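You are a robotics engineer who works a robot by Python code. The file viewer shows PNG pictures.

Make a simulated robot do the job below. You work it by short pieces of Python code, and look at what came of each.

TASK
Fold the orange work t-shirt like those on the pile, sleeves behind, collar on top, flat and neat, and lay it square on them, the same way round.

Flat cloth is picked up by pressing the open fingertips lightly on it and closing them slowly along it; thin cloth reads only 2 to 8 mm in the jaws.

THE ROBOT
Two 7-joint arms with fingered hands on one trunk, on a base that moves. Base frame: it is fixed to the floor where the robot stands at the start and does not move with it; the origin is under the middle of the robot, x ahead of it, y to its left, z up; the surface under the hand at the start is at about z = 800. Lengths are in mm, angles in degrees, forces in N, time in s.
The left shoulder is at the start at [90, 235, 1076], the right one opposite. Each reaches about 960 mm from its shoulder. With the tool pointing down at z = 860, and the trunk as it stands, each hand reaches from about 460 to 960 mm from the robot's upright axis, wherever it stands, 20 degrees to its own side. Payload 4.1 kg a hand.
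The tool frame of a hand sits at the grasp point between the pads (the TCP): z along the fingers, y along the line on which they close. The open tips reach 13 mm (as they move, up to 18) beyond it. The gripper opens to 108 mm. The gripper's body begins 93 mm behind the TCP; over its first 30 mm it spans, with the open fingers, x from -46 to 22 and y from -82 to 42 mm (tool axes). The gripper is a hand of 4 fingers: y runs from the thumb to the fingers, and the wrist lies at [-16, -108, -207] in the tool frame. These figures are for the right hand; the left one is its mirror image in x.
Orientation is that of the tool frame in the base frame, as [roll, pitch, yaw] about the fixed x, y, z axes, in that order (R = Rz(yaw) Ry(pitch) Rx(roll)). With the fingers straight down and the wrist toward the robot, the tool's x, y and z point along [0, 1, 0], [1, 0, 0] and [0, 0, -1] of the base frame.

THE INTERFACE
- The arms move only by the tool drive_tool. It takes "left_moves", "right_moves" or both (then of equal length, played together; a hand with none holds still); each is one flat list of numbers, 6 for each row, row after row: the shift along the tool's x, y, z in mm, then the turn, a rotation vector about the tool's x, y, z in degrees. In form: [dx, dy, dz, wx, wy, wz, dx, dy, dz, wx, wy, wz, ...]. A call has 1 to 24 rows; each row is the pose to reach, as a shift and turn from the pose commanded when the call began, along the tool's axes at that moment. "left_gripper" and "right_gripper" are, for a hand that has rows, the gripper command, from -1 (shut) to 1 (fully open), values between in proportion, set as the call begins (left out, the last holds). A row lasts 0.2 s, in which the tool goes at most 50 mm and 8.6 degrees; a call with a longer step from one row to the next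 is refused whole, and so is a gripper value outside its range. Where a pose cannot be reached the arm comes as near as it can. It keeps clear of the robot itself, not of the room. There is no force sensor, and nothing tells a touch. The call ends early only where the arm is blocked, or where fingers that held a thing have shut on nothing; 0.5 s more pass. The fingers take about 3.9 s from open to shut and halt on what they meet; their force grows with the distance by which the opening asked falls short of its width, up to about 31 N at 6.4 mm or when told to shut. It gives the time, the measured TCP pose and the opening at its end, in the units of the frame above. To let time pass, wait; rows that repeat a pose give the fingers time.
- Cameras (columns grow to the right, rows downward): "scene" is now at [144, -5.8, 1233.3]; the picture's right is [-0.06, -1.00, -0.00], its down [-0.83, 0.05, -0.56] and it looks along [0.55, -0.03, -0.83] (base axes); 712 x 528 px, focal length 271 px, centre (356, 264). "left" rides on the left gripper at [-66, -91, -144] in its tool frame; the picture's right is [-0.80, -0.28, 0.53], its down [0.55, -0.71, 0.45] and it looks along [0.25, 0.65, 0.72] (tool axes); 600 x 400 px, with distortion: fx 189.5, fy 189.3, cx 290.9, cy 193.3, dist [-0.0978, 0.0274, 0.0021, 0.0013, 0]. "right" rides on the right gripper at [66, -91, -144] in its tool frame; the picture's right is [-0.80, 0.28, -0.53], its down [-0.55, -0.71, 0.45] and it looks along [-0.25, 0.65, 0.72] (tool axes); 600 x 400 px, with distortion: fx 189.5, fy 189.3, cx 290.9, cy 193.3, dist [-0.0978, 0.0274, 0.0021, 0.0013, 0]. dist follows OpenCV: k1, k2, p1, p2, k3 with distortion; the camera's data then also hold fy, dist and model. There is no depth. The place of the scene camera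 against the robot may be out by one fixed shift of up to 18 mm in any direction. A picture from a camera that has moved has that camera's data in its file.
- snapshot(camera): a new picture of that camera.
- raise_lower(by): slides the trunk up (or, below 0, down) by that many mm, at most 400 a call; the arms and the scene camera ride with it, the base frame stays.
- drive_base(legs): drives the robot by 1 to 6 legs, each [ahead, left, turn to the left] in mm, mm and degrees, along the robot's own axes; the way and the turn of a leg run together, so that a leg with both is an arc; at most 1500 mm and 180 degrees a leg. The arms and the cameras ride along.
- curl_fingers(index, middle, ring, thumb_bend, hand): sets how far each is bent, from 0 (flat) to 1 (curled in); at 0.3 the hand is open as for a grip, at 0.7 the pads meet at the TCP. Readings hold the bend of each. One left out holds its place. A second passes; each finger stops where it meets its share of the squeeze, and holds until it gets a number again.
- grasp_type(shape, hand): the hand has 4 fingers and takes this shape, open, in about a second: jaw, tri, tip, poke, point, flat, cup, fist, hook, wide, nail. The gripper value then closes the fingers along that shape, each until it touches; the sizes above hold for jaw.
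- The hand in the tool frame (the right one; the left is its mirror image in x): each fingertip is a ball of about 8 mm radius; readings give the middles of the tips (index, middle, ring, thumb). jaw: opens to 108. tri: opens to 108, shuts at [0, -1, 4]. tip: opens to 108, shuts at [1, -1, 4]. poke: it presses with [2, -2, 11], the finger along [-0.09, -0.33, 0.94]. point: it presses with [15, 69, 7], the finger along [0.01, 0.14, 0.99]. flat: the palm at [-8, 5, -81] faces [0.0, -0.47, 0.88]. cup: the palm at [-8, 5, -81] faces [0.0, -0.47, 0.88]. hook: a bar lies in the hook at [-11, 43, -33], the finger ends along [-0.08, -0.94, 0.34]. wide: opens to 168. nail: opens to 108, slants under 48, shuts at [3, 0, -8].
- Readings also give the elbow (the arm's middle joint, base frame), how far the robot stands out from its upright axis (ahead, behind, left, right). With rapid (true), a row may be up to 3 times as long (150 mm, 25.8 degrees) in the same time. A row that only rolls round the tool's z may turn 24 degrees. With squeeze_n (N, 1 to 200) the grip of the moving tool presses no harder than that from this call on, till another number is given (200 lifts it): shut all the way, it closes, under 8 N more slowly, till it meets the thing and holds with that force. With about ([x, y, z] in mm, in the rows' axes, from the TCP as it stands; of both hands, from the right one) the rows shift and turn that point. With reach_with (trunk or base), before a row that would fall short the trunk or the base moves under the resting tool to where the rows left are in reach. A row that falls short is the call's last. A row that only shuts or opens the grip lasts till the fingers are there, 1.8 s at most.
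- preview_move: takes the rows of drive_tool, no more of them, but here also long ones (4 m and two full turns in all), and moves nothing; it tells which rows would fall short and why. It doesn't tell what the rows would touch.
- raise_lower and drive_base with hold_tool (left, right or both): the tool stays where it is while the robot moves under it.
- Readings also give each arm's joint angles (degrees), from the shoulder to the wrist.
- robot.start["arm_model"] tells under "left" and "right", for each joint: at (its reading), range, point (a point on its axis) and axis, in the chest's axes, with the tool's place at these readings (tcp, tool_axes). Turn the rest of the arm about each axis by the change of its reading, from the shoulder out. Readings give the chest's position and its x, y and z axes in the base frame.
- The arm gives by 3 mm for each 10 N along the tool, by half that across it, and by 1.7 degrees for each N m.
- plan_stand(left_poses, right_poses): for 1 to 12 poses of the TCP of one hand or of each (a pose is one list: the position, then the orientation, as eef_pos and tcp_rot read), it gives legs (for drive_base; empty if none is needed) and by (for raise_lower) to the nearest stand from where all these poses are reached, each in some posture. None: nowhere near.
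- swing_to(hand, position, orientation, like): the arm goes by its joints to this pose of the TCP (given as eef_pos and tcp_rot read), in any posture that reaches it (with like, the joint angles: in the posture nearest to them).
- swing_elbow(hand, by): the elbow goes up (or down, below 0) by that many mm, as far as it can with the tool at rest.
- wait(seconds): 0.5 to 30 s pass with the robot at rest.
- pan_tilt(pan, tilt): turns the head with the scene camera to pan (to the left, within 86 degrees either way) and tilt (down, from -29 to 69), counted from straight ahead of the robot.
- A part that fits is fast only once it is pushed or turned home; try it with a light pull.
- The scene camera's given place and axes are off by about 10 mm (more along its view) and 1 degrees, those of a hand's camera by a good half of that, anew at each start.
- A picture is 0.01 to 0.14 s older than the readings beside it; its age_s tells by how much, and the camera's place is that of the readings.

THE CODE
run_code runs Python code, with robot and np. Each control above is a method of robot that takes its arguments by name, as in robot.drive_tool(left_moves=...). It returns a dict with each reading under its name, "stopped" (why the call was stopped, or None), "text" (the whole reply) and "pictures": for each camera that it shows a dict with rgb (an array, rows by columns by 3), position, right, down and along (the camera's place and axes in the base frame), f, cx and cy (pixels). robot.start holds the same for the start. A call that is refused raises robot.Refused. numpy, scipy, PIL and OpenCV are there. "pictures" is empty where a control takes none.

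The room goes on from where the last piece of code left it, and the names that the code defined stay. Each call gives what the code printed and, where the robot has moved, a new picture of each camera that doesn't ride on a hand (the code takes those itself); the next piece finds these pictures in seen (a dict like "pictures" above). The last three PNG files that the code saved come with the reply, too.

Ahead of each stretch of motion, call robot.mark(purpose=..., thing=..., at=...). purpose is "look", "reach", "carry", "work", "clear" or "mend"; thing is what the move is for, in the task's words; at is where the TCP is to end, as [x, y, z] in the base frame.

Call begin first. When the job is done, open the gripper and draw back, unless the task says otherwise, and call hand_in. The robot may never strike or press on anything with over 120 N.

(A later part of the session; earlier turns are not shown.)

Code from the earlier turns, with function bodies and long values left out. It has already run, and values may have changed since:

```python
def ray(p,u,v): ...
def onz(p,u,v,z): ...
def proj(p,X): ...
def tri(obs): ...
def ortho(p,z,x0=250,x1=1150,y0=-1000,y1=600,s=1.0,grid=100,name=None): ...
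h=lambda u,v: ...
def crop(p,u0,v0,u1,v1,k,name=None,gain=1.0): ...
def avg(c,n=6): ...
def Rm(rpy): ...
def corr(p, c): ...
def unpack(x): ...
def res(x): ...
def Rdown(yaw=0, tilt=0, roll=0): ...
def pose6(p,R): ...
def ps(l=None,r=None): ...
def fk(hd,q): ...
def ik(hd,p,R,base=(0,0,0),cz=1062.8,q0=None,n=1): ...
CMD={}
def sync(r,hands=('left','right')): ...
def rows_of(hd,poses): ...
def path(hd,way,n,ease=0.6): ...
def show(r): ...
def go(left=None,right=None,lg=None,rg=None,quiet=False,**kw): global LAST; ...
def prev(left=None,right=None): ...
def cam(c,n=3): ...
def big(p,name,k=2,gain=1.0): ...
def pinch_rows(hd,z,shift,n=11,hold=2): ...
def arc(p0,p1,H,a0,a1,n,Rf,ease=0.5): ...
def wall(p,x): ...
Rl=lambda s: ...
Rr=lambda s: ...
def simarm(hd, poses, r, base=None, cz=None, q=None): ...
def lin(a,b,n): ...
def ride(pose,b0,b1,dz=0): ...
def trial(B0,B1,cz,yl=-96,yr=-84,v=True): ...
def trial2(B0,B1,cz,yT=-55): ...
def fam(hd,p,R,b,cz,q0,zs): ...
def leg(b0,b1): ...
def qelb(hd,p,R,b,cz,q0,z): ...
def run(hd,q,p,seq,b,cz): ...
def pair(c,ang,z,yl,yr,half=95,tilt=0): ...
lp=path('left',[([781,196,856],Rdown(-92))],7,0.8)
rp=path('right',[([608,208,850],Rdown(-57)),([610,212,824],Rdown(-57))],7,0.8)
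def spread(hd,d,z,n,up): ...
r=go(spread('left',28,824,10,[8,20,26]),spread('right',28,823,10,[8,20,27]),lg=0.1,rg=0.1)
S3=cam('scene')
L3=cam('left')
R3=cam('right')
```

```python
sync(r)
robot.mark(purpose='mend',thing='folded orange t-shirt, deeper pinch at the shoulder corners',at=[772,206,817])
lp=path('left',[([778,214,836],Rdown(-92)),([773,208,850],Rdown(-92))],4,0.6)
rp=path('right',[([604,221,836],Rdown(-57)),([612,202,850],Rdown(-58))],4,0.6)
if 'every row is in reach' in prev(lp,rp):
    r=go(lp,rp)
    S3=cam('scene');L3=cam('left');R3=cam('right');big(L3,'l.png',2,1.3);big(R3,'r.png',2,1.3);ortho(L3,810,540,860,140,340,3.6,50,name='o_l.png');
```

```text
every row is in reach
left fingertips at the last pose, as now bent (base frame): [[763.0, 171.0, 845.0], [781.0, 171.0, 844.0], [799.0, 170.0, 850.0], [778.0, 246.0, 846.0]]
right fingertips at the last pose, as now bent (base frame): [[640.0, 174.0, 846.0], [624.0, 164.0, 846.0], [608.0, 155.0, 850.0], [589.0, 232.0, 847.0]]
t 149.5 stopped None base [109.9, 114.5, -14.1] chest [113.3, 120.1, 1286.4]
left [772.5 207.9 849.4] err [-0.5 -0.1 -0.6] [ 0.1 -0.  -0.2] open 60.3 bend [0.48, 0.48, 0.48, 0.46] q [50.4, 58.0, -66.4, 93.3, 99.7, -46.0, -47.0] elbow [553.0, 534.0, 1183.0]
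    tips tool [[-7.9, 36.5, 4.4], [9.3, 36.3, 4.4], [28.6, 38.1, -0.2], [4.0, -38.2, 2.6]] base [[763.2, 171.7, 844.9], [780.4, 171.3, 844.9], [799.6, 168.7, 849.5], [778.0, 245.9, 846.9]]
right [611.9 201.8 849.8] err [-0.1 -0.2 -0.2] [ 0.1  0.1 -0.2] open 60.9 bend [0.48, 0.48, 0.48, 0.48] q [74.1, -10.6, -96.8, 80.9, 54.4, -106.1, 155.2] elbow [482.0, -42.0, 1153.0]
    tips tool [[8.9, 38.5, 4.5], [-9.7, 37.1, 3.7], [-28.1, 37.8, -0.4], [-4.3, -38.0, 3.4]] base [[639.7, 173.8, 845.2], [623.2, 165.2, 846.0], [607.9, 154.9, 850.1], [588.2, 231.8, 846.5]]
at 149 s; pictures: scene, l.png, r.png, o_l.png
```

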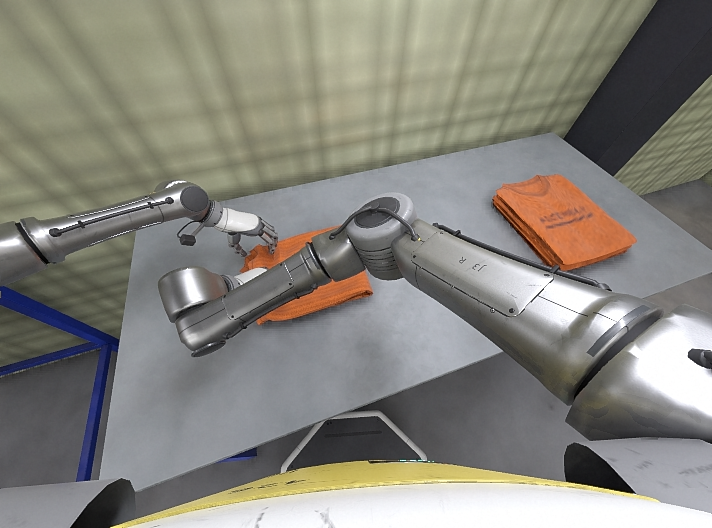

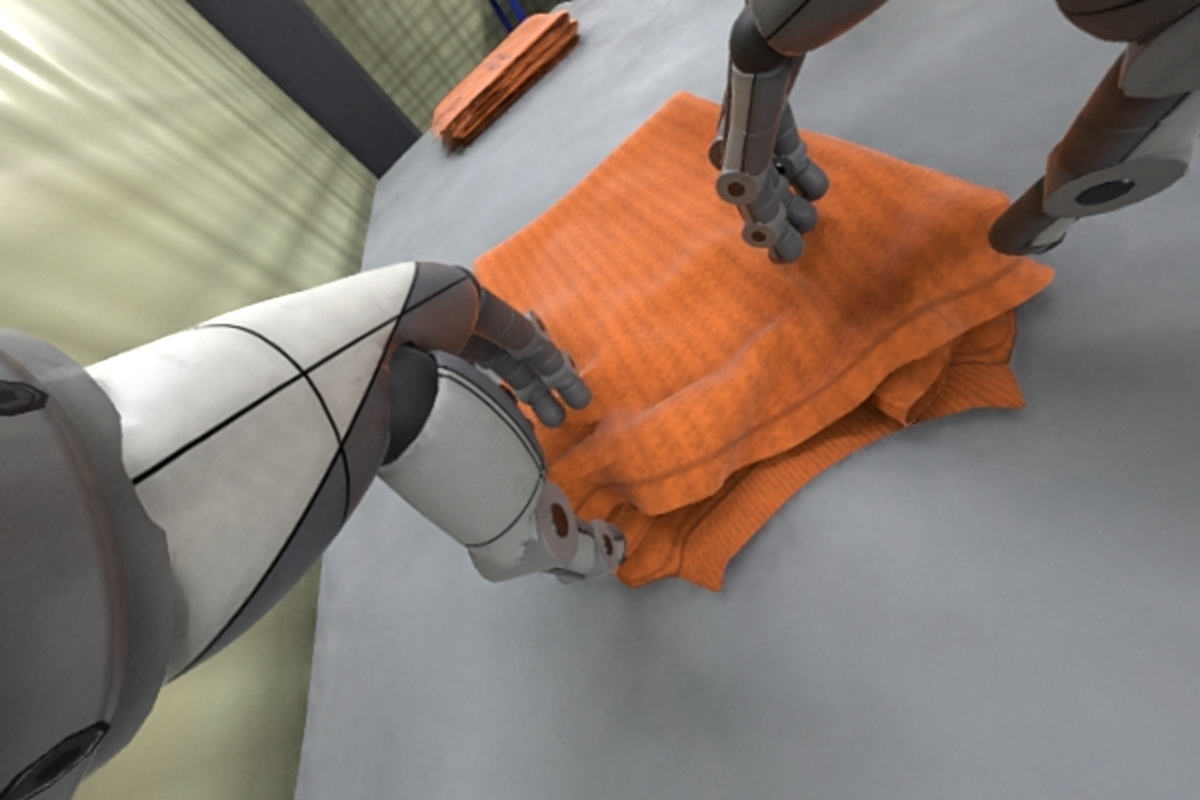

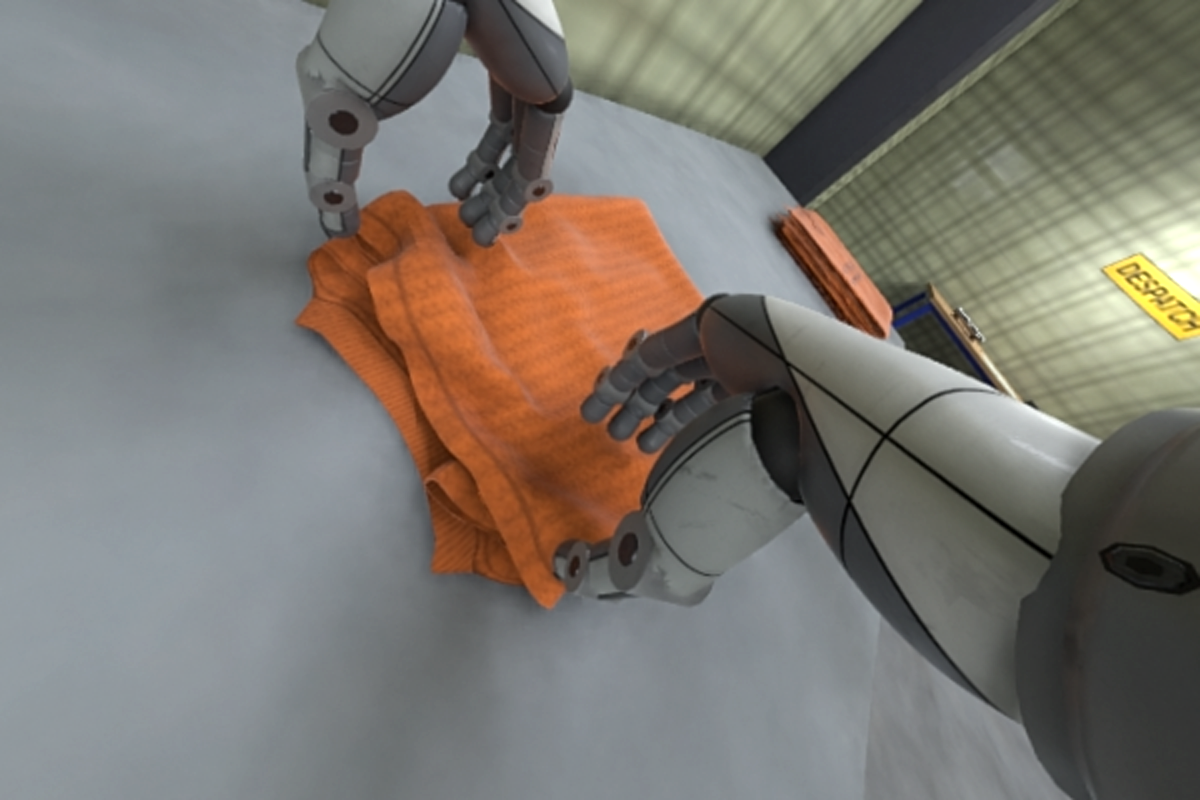

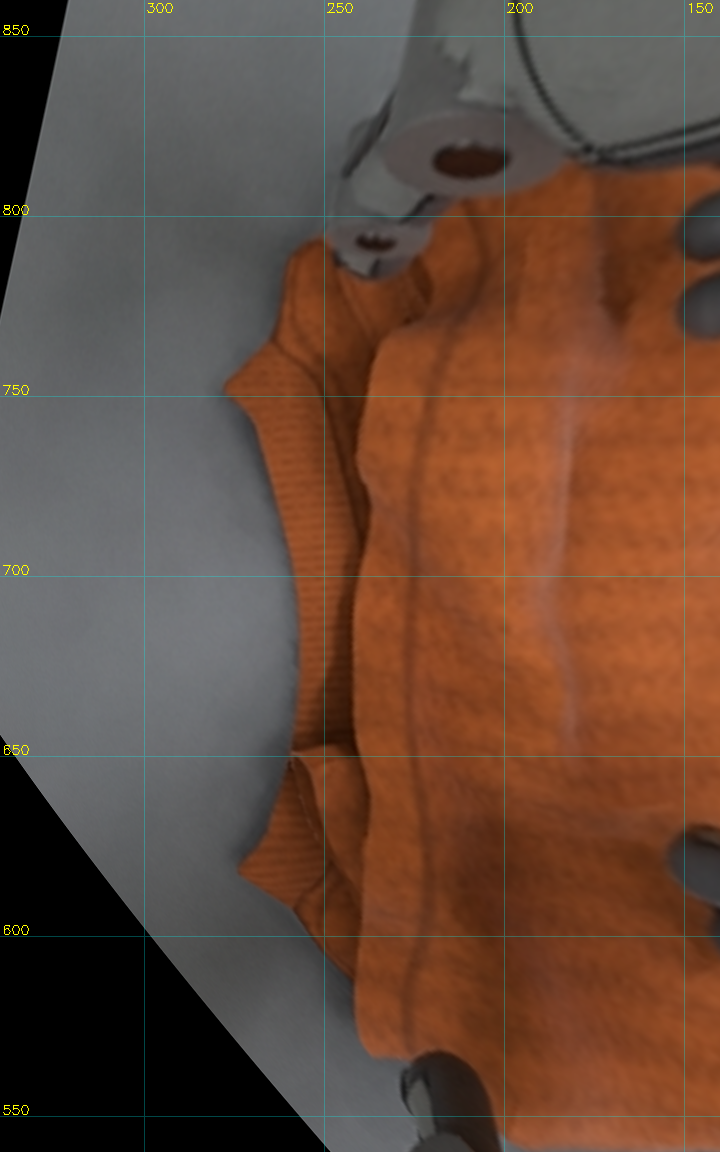

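```python
print('far collar',tri([(L3,*h(720,591)),(R3,*h(296,322))]),'near collar',tri([(L3,*h(1025,406)),(R3,*h(432,572))]),'near hem',tri([(L3,*h(1054,272)),(R3,*h(549,609))]),'flap tip',tri([(L3,*h(906,424)),(R3,*h(425,483))]))
ortho(R3,806,540,860,140,340,3.6,50,name='o_r.png');crop(R3,135,80,310,320,5,'c2.png',1.4);crop(S3,210,210,390,340,7,'c1.png',1.1);
```

```text
far collar (array([753.1, 274.5, 801.6]), [2.7, 2.7]) near collar (array([614. , 271.1, 803.9]), [2.0, 2.0]) near hem (array([570.1, 237.5, 814. ]), [1.6, 1.6]) flap tip (array([649.8, 256.5, 809.2]), [1.9, 1.9])
at 149 s; pictures: o_r.png, c2.png, c1.png
```

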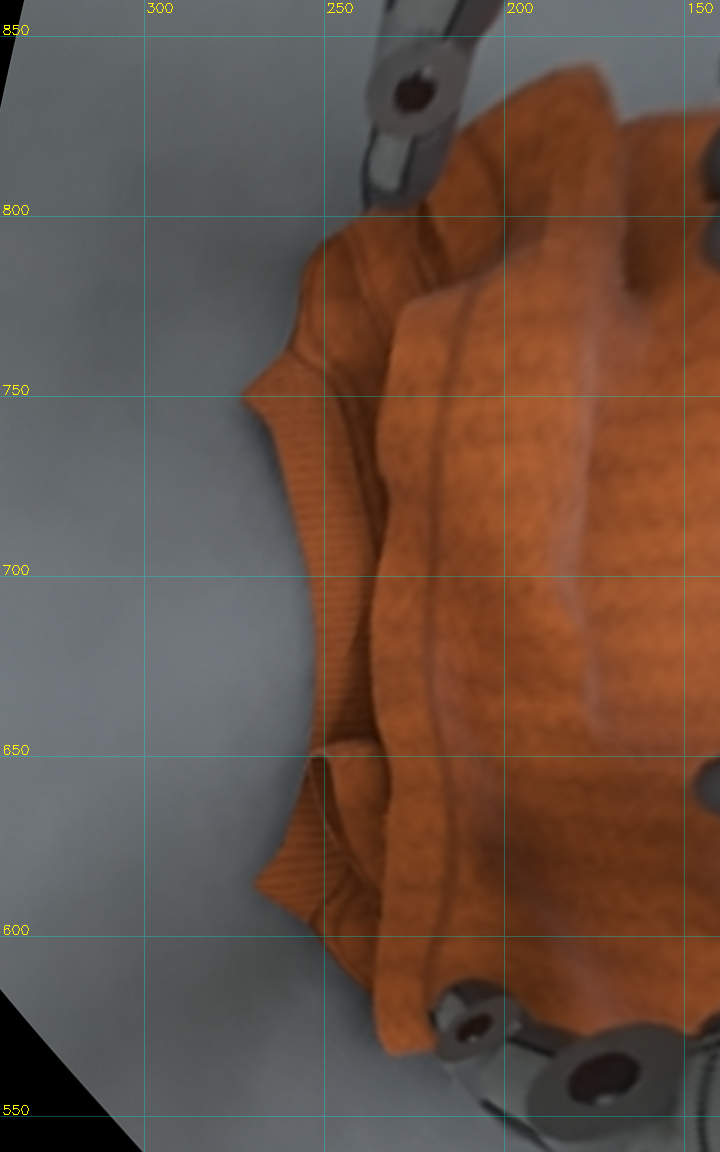

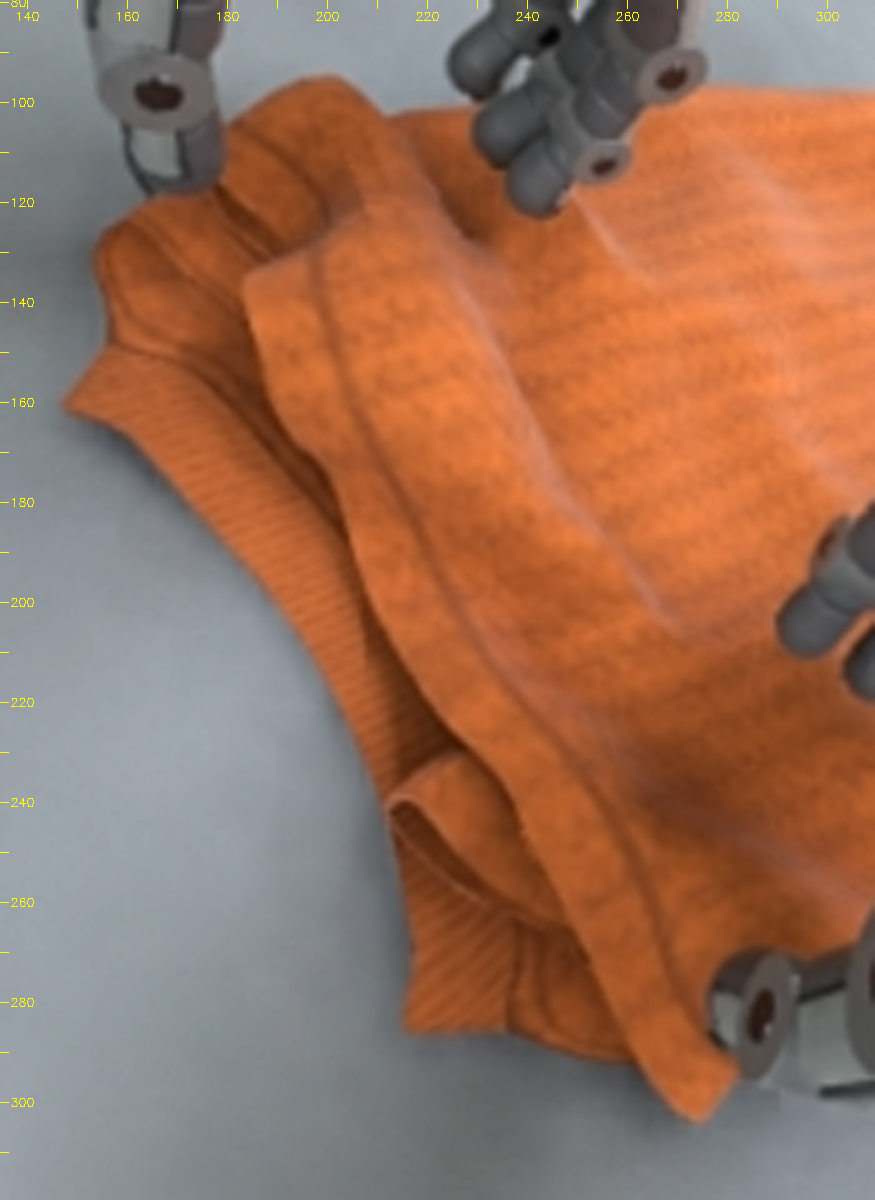

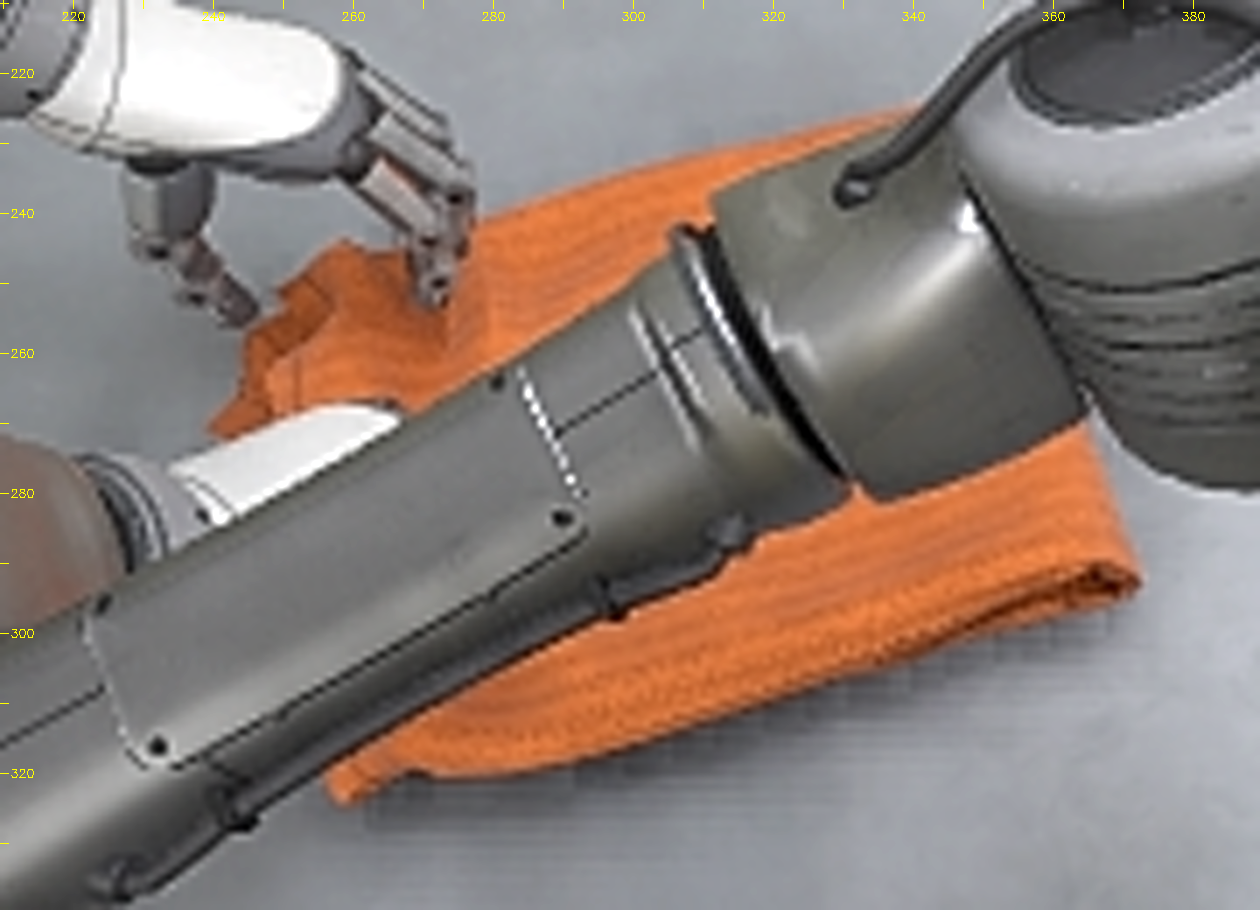

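```python
lp=path('left',[([776,202,817],Rdown(-92))],5,1);rp=path('right',[([609,190,817],Rdown(-67))],5,1)
C0=dict(CMD);CMD['left']=lp[-1];CMD['right']=rp[-1]
l2,r2=pinch_rows('left',816,28,10,2),pinch_rows('right',816,28,10,2);CMD.update(C0)
print(simarm('right',rp+r2,r)[-1])
if 'every row is in reach' in prev(lp+l2,rp+r2):
    r=go(lp,rp)
    print([l for l in r['text'].split('\n') if 'reach' in l])
```

```text
(array([  70.1,   -9.8,  -98.1,   75.5,   54.9, -104.7,  158.6]), np.float64(3.496189784708611e-11), array([ 475.3,  -55.8, 1131.8]), array([ 562.7,  257.5, 1022.9]))
every row is in reach
left fingertips at the last pose, as now bent (base frame): [[765.0, 137.0, 811.0], [782.0, 137.0, 811.0], [801.0, 135.0, 816.0], [780.0, 212.0, 812.0]]
right fingertips at the last pose, as now bent (base frame): [[643.0, 132.0, 812.0], [625.0, 125.0, 812.0], [609.0, 118.0, 816.0], [601.0, 197.0, 813.0]]
t 150.9 stopped None base [109.9, 114.5, -14.1] chest [111.6, 120.4, 1286.6]
left [775.2 201.7 819.9] err [-0.8 -0.3  2.9] [-0.4 -0.1 -0.2] open 59.6 bend [0.49, 0.49, 0.48, 0.46] q [49.6, 54.8, -67.6, 88.6, 100.6, -44.4, -50.5] elbow [556.0, 519.0, 1166.0]
    tips tool [[-7.9, 36.5, 4.4], [9.9, 35.2, 4.1], [27.6, 37.2, -0.9], [4.0, -38.2, 2.6]] base [[765.9, 165.5, 815.7], [783.7, 166.1, 816.1], [801.3, 163.5, 821.1], [780.7, 239.7, 817.0]]
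right [608.8 190.3 819.6] err [-0.2  0.3  2.6] [-0.3 -0.   0.1] open 60.7 bend [0.48, 0.48, 0.48, 0.47] q [70.1, -12.4, -97.3, 74.6, 54.9, -106.5, 159.6] elbow [469.0, -35.0, 1130.0]
    tips tool [[8.7, 36.9, 3.8], [-11.0, 37.0, 3.6], [-28.1, 37.8, -0.4], [-4.3, -38.0, 3.4]] base [[631.3, 159.8, 816.0], [613.2, 151.9, 816.2], [597.8, 144.5, 820.2], [589.9, 223.5, 816.0]]
[]
at 151 s; pictures: scene
```

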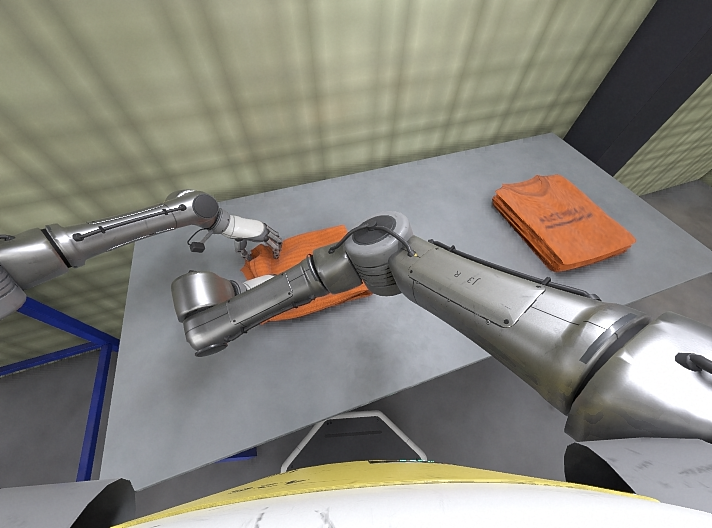

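```python
robot.mark(purpose='work',thing='folded orange t-shirt, pinch the shoulder corners',at=[776,188,817])
r=go(pinch_rows('left',815.5,14,10,3),pinch_rows('right',815.5,14,10,3),lg=-1,rg=-1)
if r['stopped']: sync(r)
L3=cam('left');R3=cam('right')
crop(L3,220,40,560,340,3,'c1.png',1.5);crop(R3,40,60,380,340,3,'c2.png',1.5);ortho(L3,805,540,860,120,320,3.6,50,name='o_l.png');
```

```text
t 154.1 stopped None base [109.9, 114.5, -14.1] chest [111.3, 119.9, 1286.4]
left [775.6 187.1 819.6] err [ 0.1 -0.9  4.1] [-0.2 -0.2 -0.1] open 1.3 bend [0.7, 0.7, 0.7, 0.68] q [50.3, 53.4, -68.1, 88.4, 98.9, -44.1, -48.4] elbow [561.0, 510.0, 1163.0]
    tips tool [[-9.5, 5.5, 3.4], [9.5, 9.2, 4.4], [27.8, 5.7, 1.2], [-1.2, -11.0, 2.9]] base [[765.9, 181.9, 816.2], [784.8, 177.5, 815.3], [803.2, 180.4, 818.5], [774.8, 198.1, 816.7]]
right [614.8 176.6 819.2] err [ 0.3 -0.5  3.7] [ 0.1 -0.3 -0.3] open 9.2 bend [0.71, 0.7, 0.71, 0.61] q [69.8, -10.3, -97.1, 76.2, 54.3, -106.3, 159.7] elbow [472.0, -48.0, 1129.0]
    tips tool [[7.8, 5.9, 2.7], [-9.5, 6.3, 3.4], [-28.2, 5.4, 1.5], [-1.1, -18.9, 2.6]] base [[624.3, 174.2, 816.5], [608.5, 167.1, 815.8], [590.9, 160.7, 817.6], [606.5, 193.6, 816.6]]
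at 156 s; pictures: scene, c1.png, c2.png, o_l.png
```

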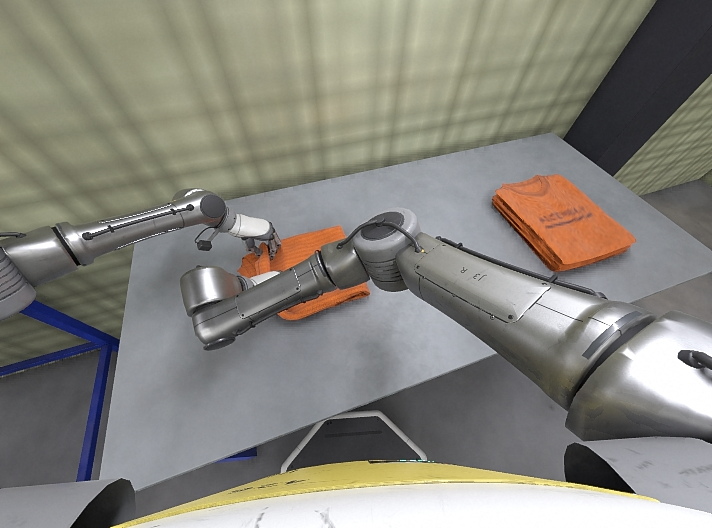

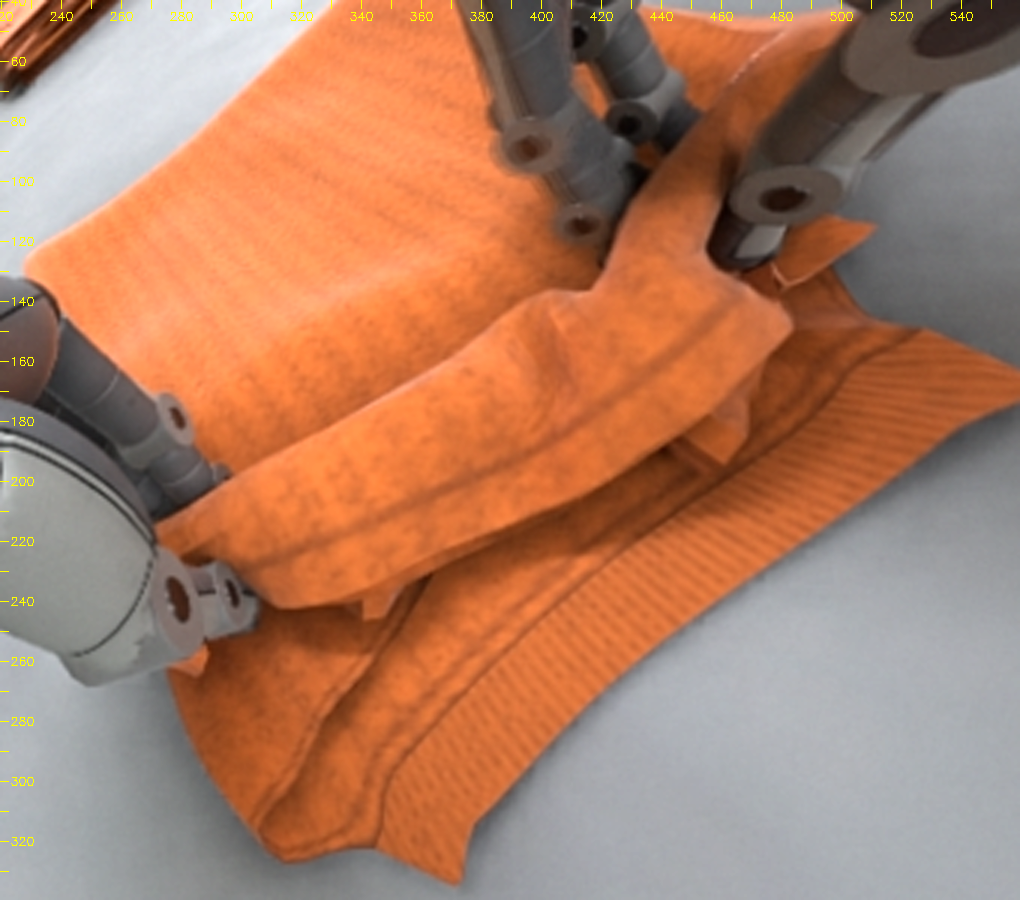

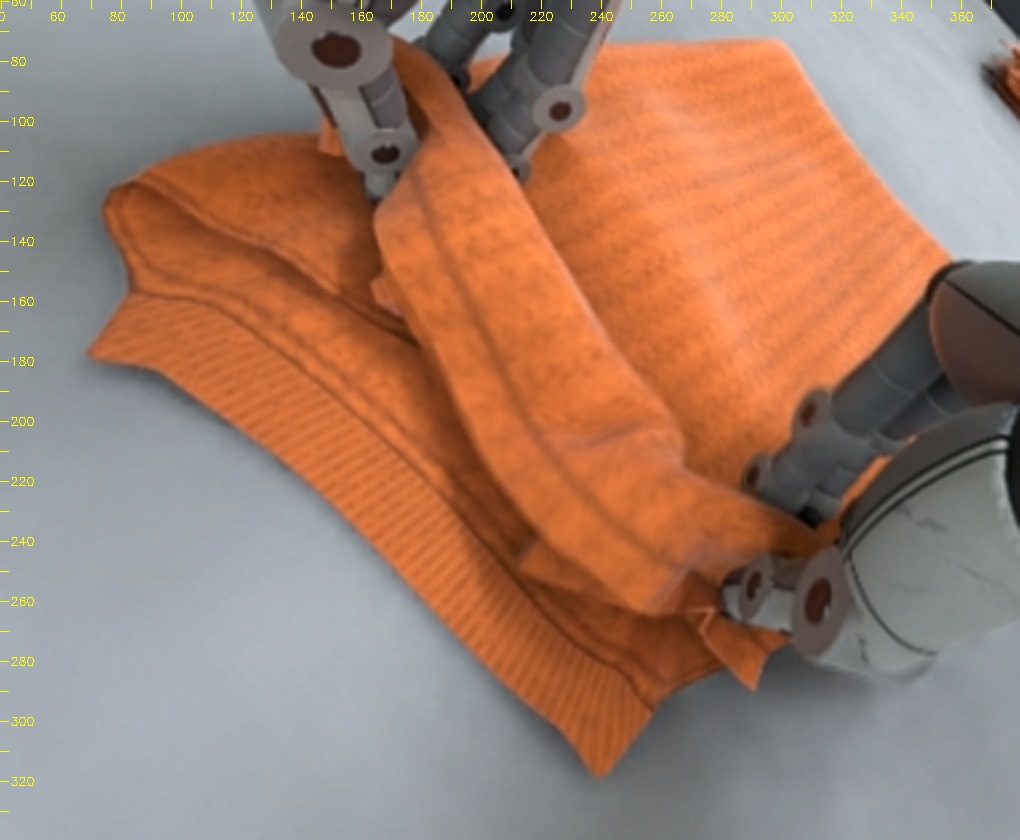

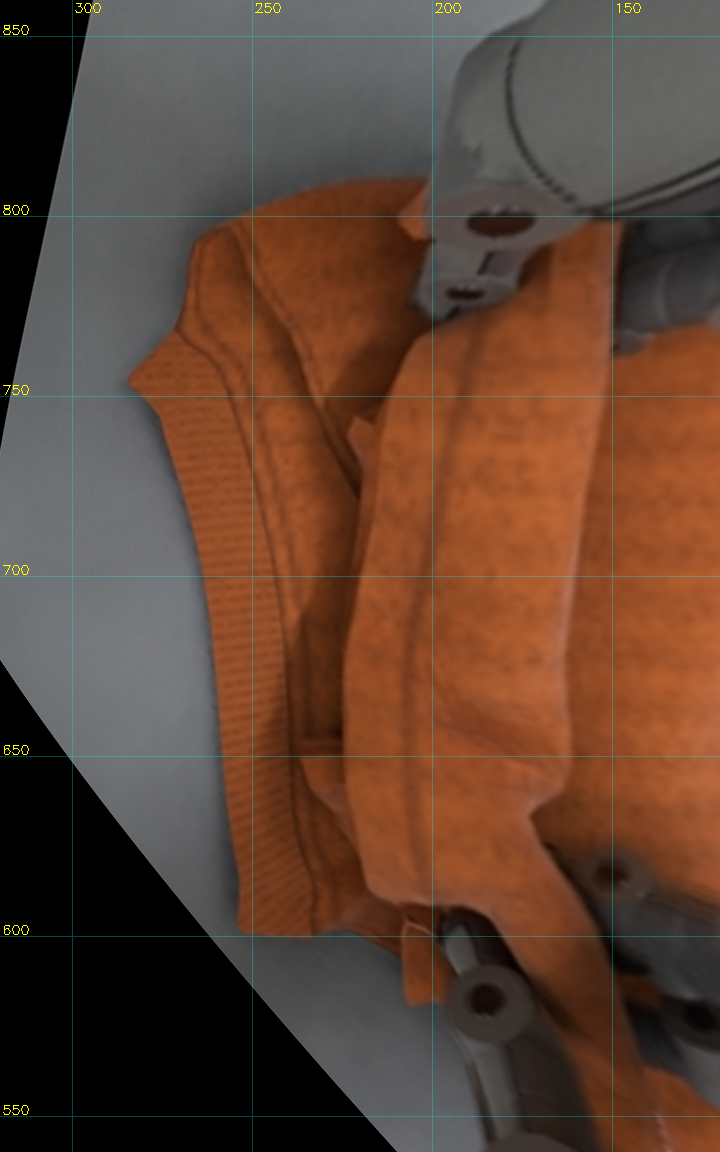

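```python
robot.mark(purpose='mend',thing='folded orange t-shirt, far shoulder corner',at=[780,203,816])
Rt=lambda t:Rdown(-92,t)
lp=[([776,187,822],Rt(0))]+lin(([776,187,822],Rt(0)),([779,205,830],Rt(4.5)),9)
r=go(lp,lg=0.1)
L3=cam('left');R3=cam('right')
crop(L3,220,40,560,340,3,'c1.png',1.5);crop(R3,40,60,380,340,3,'c2.png',1.5);ortho(L3,806,540,860,120,320,3.6,50,name='o_l.png');
```

```text
t 159.0 stopped None base [109.9, 114.5, -14.1] chest [112.2, 119.7, 1286.4]
left [778.3 204.7 830.5] err [-0.7 -0.3  0.5] [-0.  -0.1  0.1] open 60.7 bend [0.48, 0.48, 0.48, 0.46] q [47.5, 55.8, -63.3, 88.1, 105.3, -45.0, -55.6] elbow [549.0, 529.0, 1163.0]
    tips tool [[-9.2, 36.8, 3.8], [9.1, 38.4, 5.9], [27.4, 38.5, 0.7], [3.6, -37.5, 2.8]] base [[767.9, 168.0, 829.6], [786.1, 165.7, 827.6], [804.4, 165.4, 832.9], [783.1, 241.7, 824.8]]
right [615.2 176.  820.3] err [ 0.7 -1.1  4.8] [ 0.1 -0.3 -0.5] open 0.0 bend [0.7, 0.71, 0.71, 0.64] q [69.9, -10.2, -96.9, 76.5, 54.3, -106.5, 159.9] elbow [473.0, -49.0, 1130.0]
    tips tool [[8.7, 1.8, 4.2], [-8.6, 3.3, 4.9], [-28.0, 3.2, 1.9], [-1.7, -20.0, 4.2]] base [[623.9, 177.7, 816.1], [608.5, 169.7, 815.4], [590.6, 162.3, 818.3], [606.0, 193.8, 816.1]]
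at 159 s; pictures: scene, c1.png, c2.png, o_l.png
```

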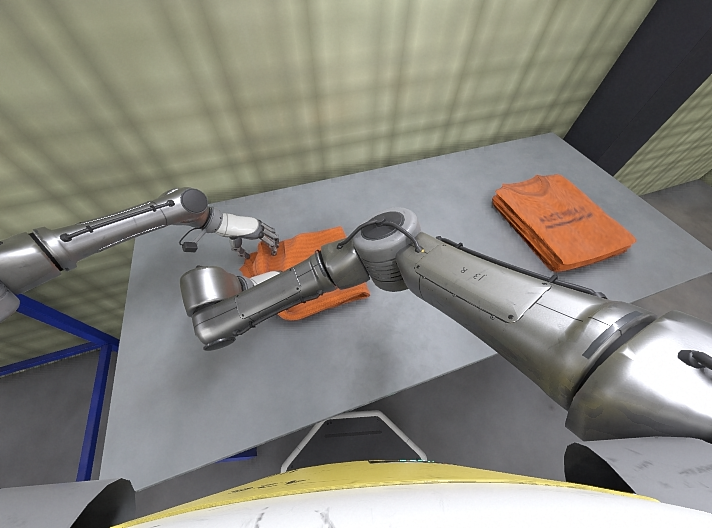

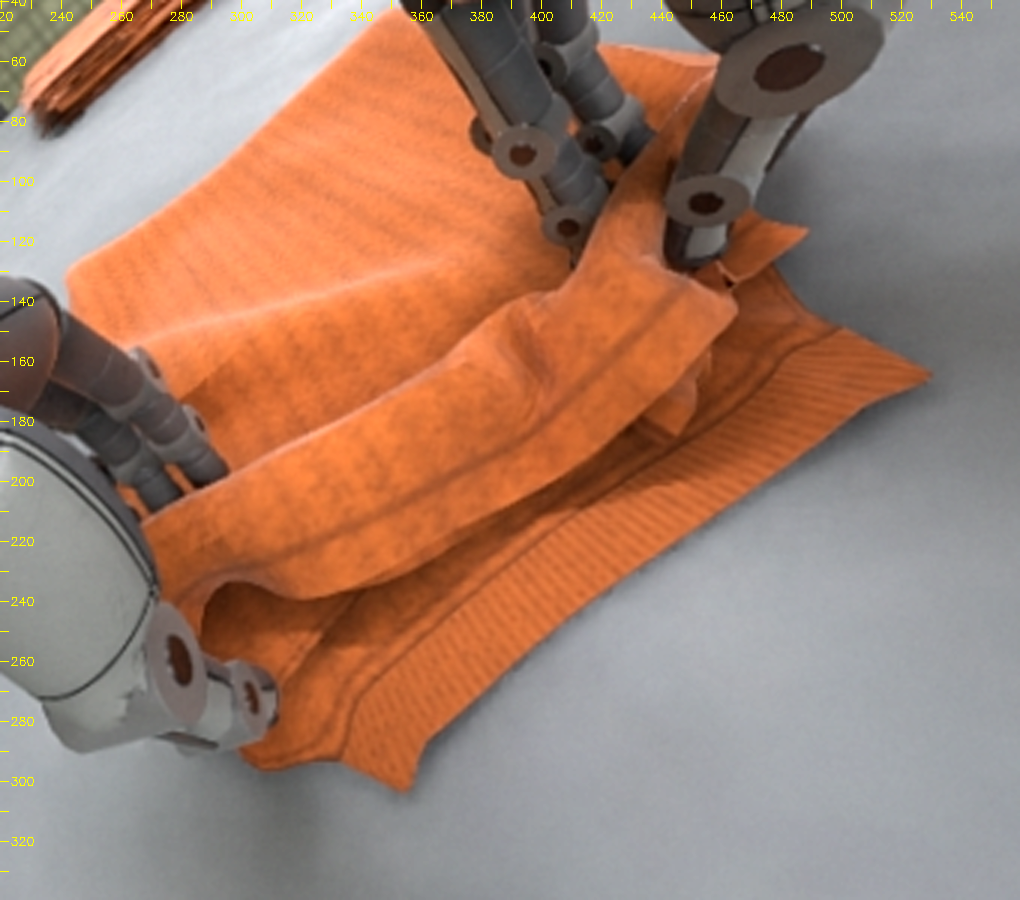

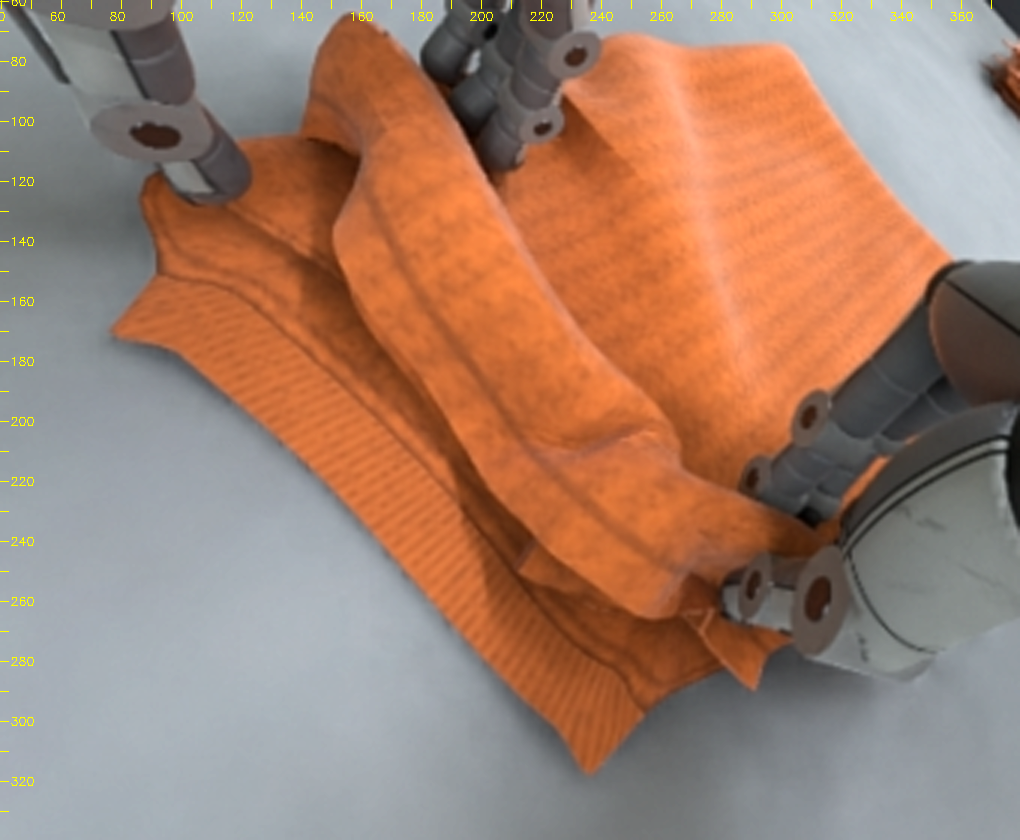

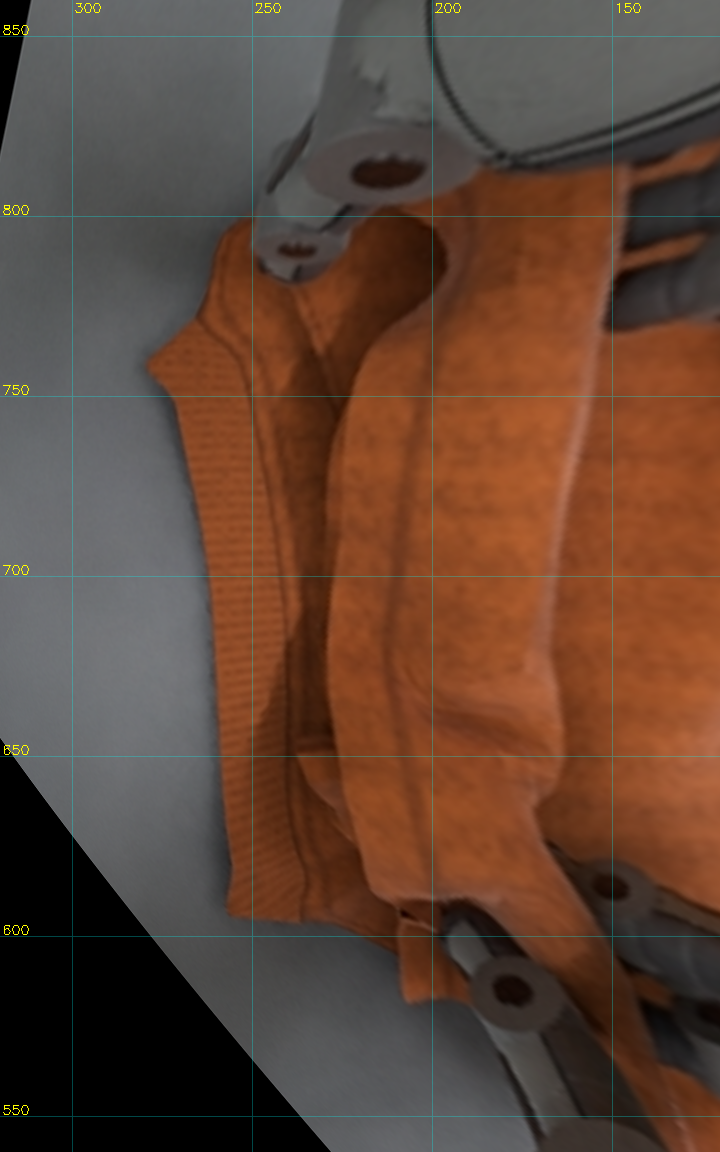

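```python
r=go(path('left',[([779,198,814.5],Rt(4.5))],3,0.8))
lp=[]
for i in range(1,14):
    t=min(i/10,1);dist=76-52*t
    th=min(np.degrees(np.arcsin(6/dist)),11)
    lp.append(([779-0.6*t,198-17*t,814.0],Rt(th)))
robot.mark(purpose='work',thing='folded orange t-shirt, pinch the far shoulder corner',at=[778,181,815])
r=go(lp,lg=-1)
if r['stopped']: sync(r)
L3=cam('left');R3=cam('right')
crop(L3,220,40,560,340,3,'c1.png',1.5);crop(R3,40,60,380,340,3,'c2.png',1.5);ortho(L3,806,540,860,120,320,3.6,50,name='o_l.png');
```

```text
t 160.1 stopped None base [109.9, 114.5, -14.1] chest [111.1, 119.8, 1286.6]
left [778.7 198.2 818. ] err [-0.3  0.2  3.5] [-0.1 -0.3 -0. ] open 60.1 bend [0.49, 0.49, 0.48, 0.46] q [47.0, 53.9, -63.4, 86.2, 104.6, -44.6, -56.3] elbow [550.0, 520.0, 1153.0]
    tips tool [[-9.1, 36.2, 4.1], [10.8, 37.1, 4.2], [27.4, 38.5, 0.7], [3.6, -37.5, 2.8]] base [[768.3, 162.1, 816.8], [788.2, 160.5, 816.8], [804.7, 158.8, 820.5], [783.6, 235.2, 812.2]]
right [615.1 175.9 820.3] err [ 0.6 -1.2  4.8] [ 0.1 -0.4 -0.5] open 0.0 bend [0.7, 0.71, 0.71, 0.64] q [69.9, -10.2, -97.0, 76.3, 54.3, -106.4, 159.8] elbow [473.0, -49.0, 1130.0]
    tips tool [[8.7, 1.8, 4.2], [-8.6, 3.3, 4.9], [-28.0, 3.2, 1.9], [-1.7, -20.0, 4.2]] base [[623.9, 177.6, 816.2], [608.5, 169.6, 815.3], [590.5, 162.2, 818.2], [605.9, 193.7, 816.1]]
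t 163.2 stopped None base [109.9, 114.5, -14.1] chest [110.4, 119.6, 1286.5]
left [778.6 180.4 819.9] err [ 0.2 -0.6  5.9] [-0.1 -0.2 -0. ] open 1.1 bend [0.69, 0.71, 0.71, 0.62] q [44.2, 51.9, -58.2, 83.4, 110.6, -45.3, -63.6] elbow [543.0, 516.0, 1136.0]
    tips tool [[-9.4, 3.1, 5.6], [9.6, 6.3, 2.9], [26.9, 2.8, 0.4], [1.2, -19.3, 2.5]] base [[769.1, 176.6, 815.0], [788.0, 173.3, 818.3], [805.4, 176.6, 820.1], [780.5, 198.8, 813.7]]
right [615.  176.  820.4] err [ 0.5 -1.1  4.9] [ 0.1 -0.4 -0.5] open 0.0 bend [0.7, 0.71, 0.71, 0.64] q [69.9, -10.3, -97.0, 76.2, 54.3, -106.4, 159.8] elbow [473.0, -49.0, 1130.0]
    tips tool [[8.7, 1.8, 4.2], [-8.6, 3.3, 4.9], [-28.0, 3.2, 1.9], [-1.7, -20.0, 4.2]] base [[623.8, 177.7, 816.3], [608.4, 169.7, 815.4], [590.4, 162.3, 818.3], [605.8, 193.8, 816.2]]
at 164 s; pictures: scene, c1.png, c2.png, o_l.png
```

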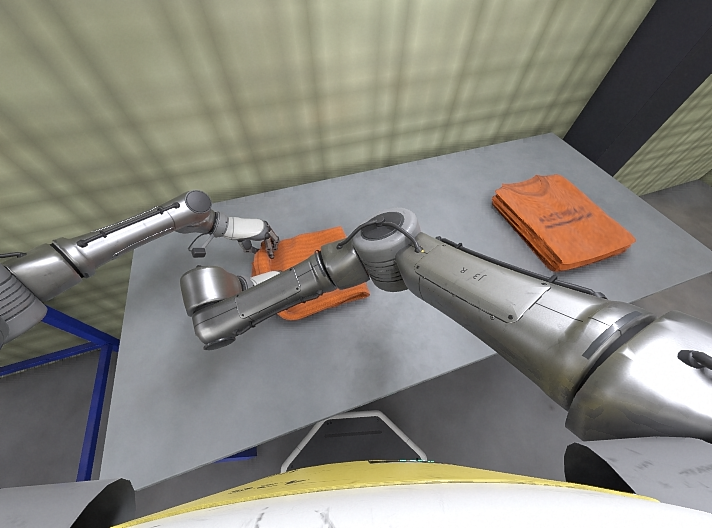

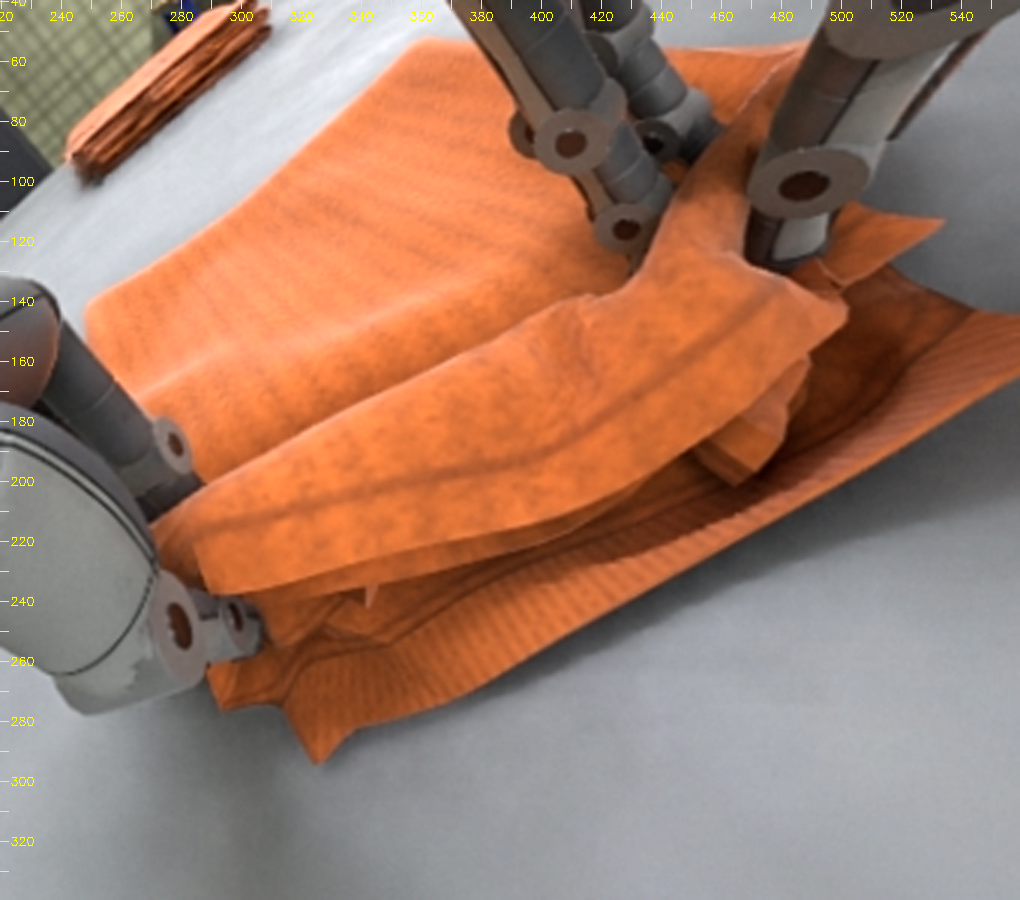

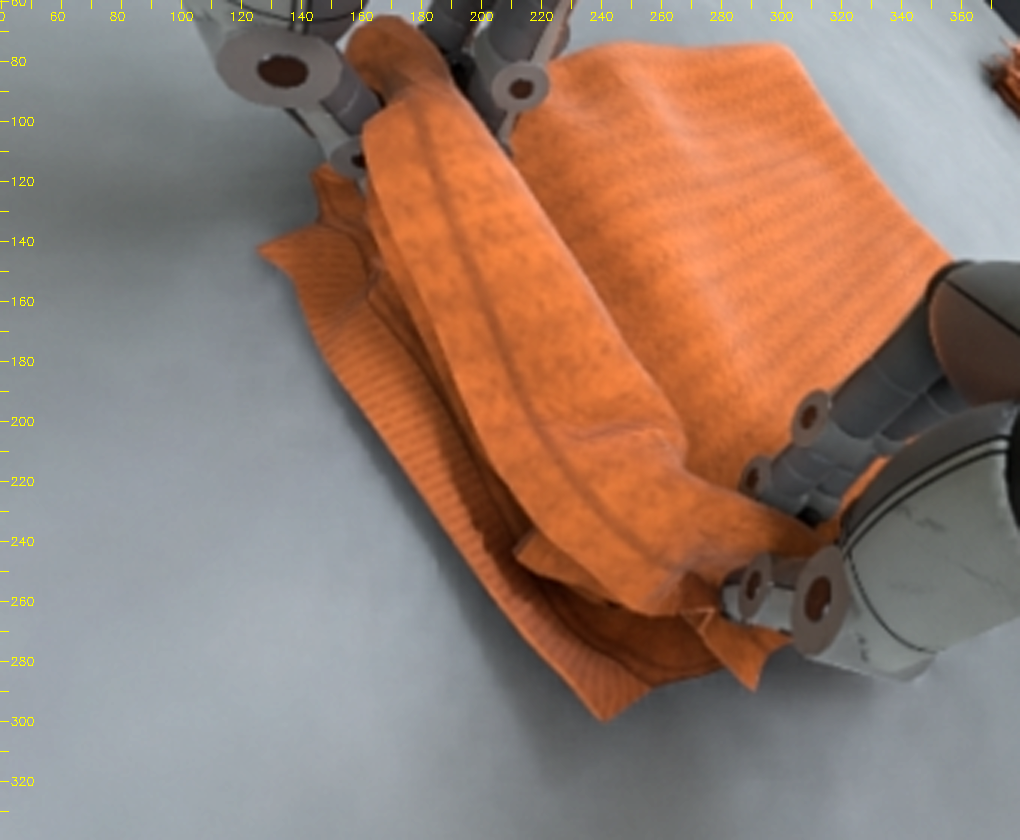

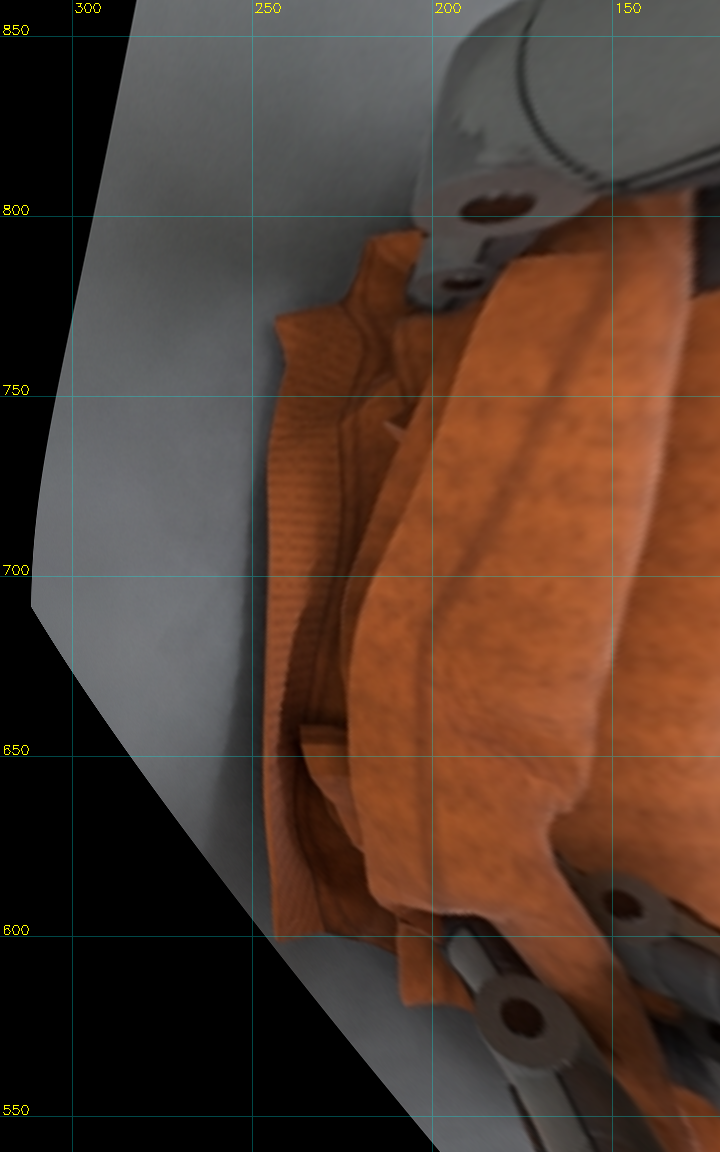

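```python
import inspect
S0=cam('scene');L0=cam('left');R0=cam('right')
big(S0,'s.png',2);big(L0,'l.png',2);big(R0,'r.png',2)
```

```text
at 164 s; pictures: s.png, l.png, r.png
```

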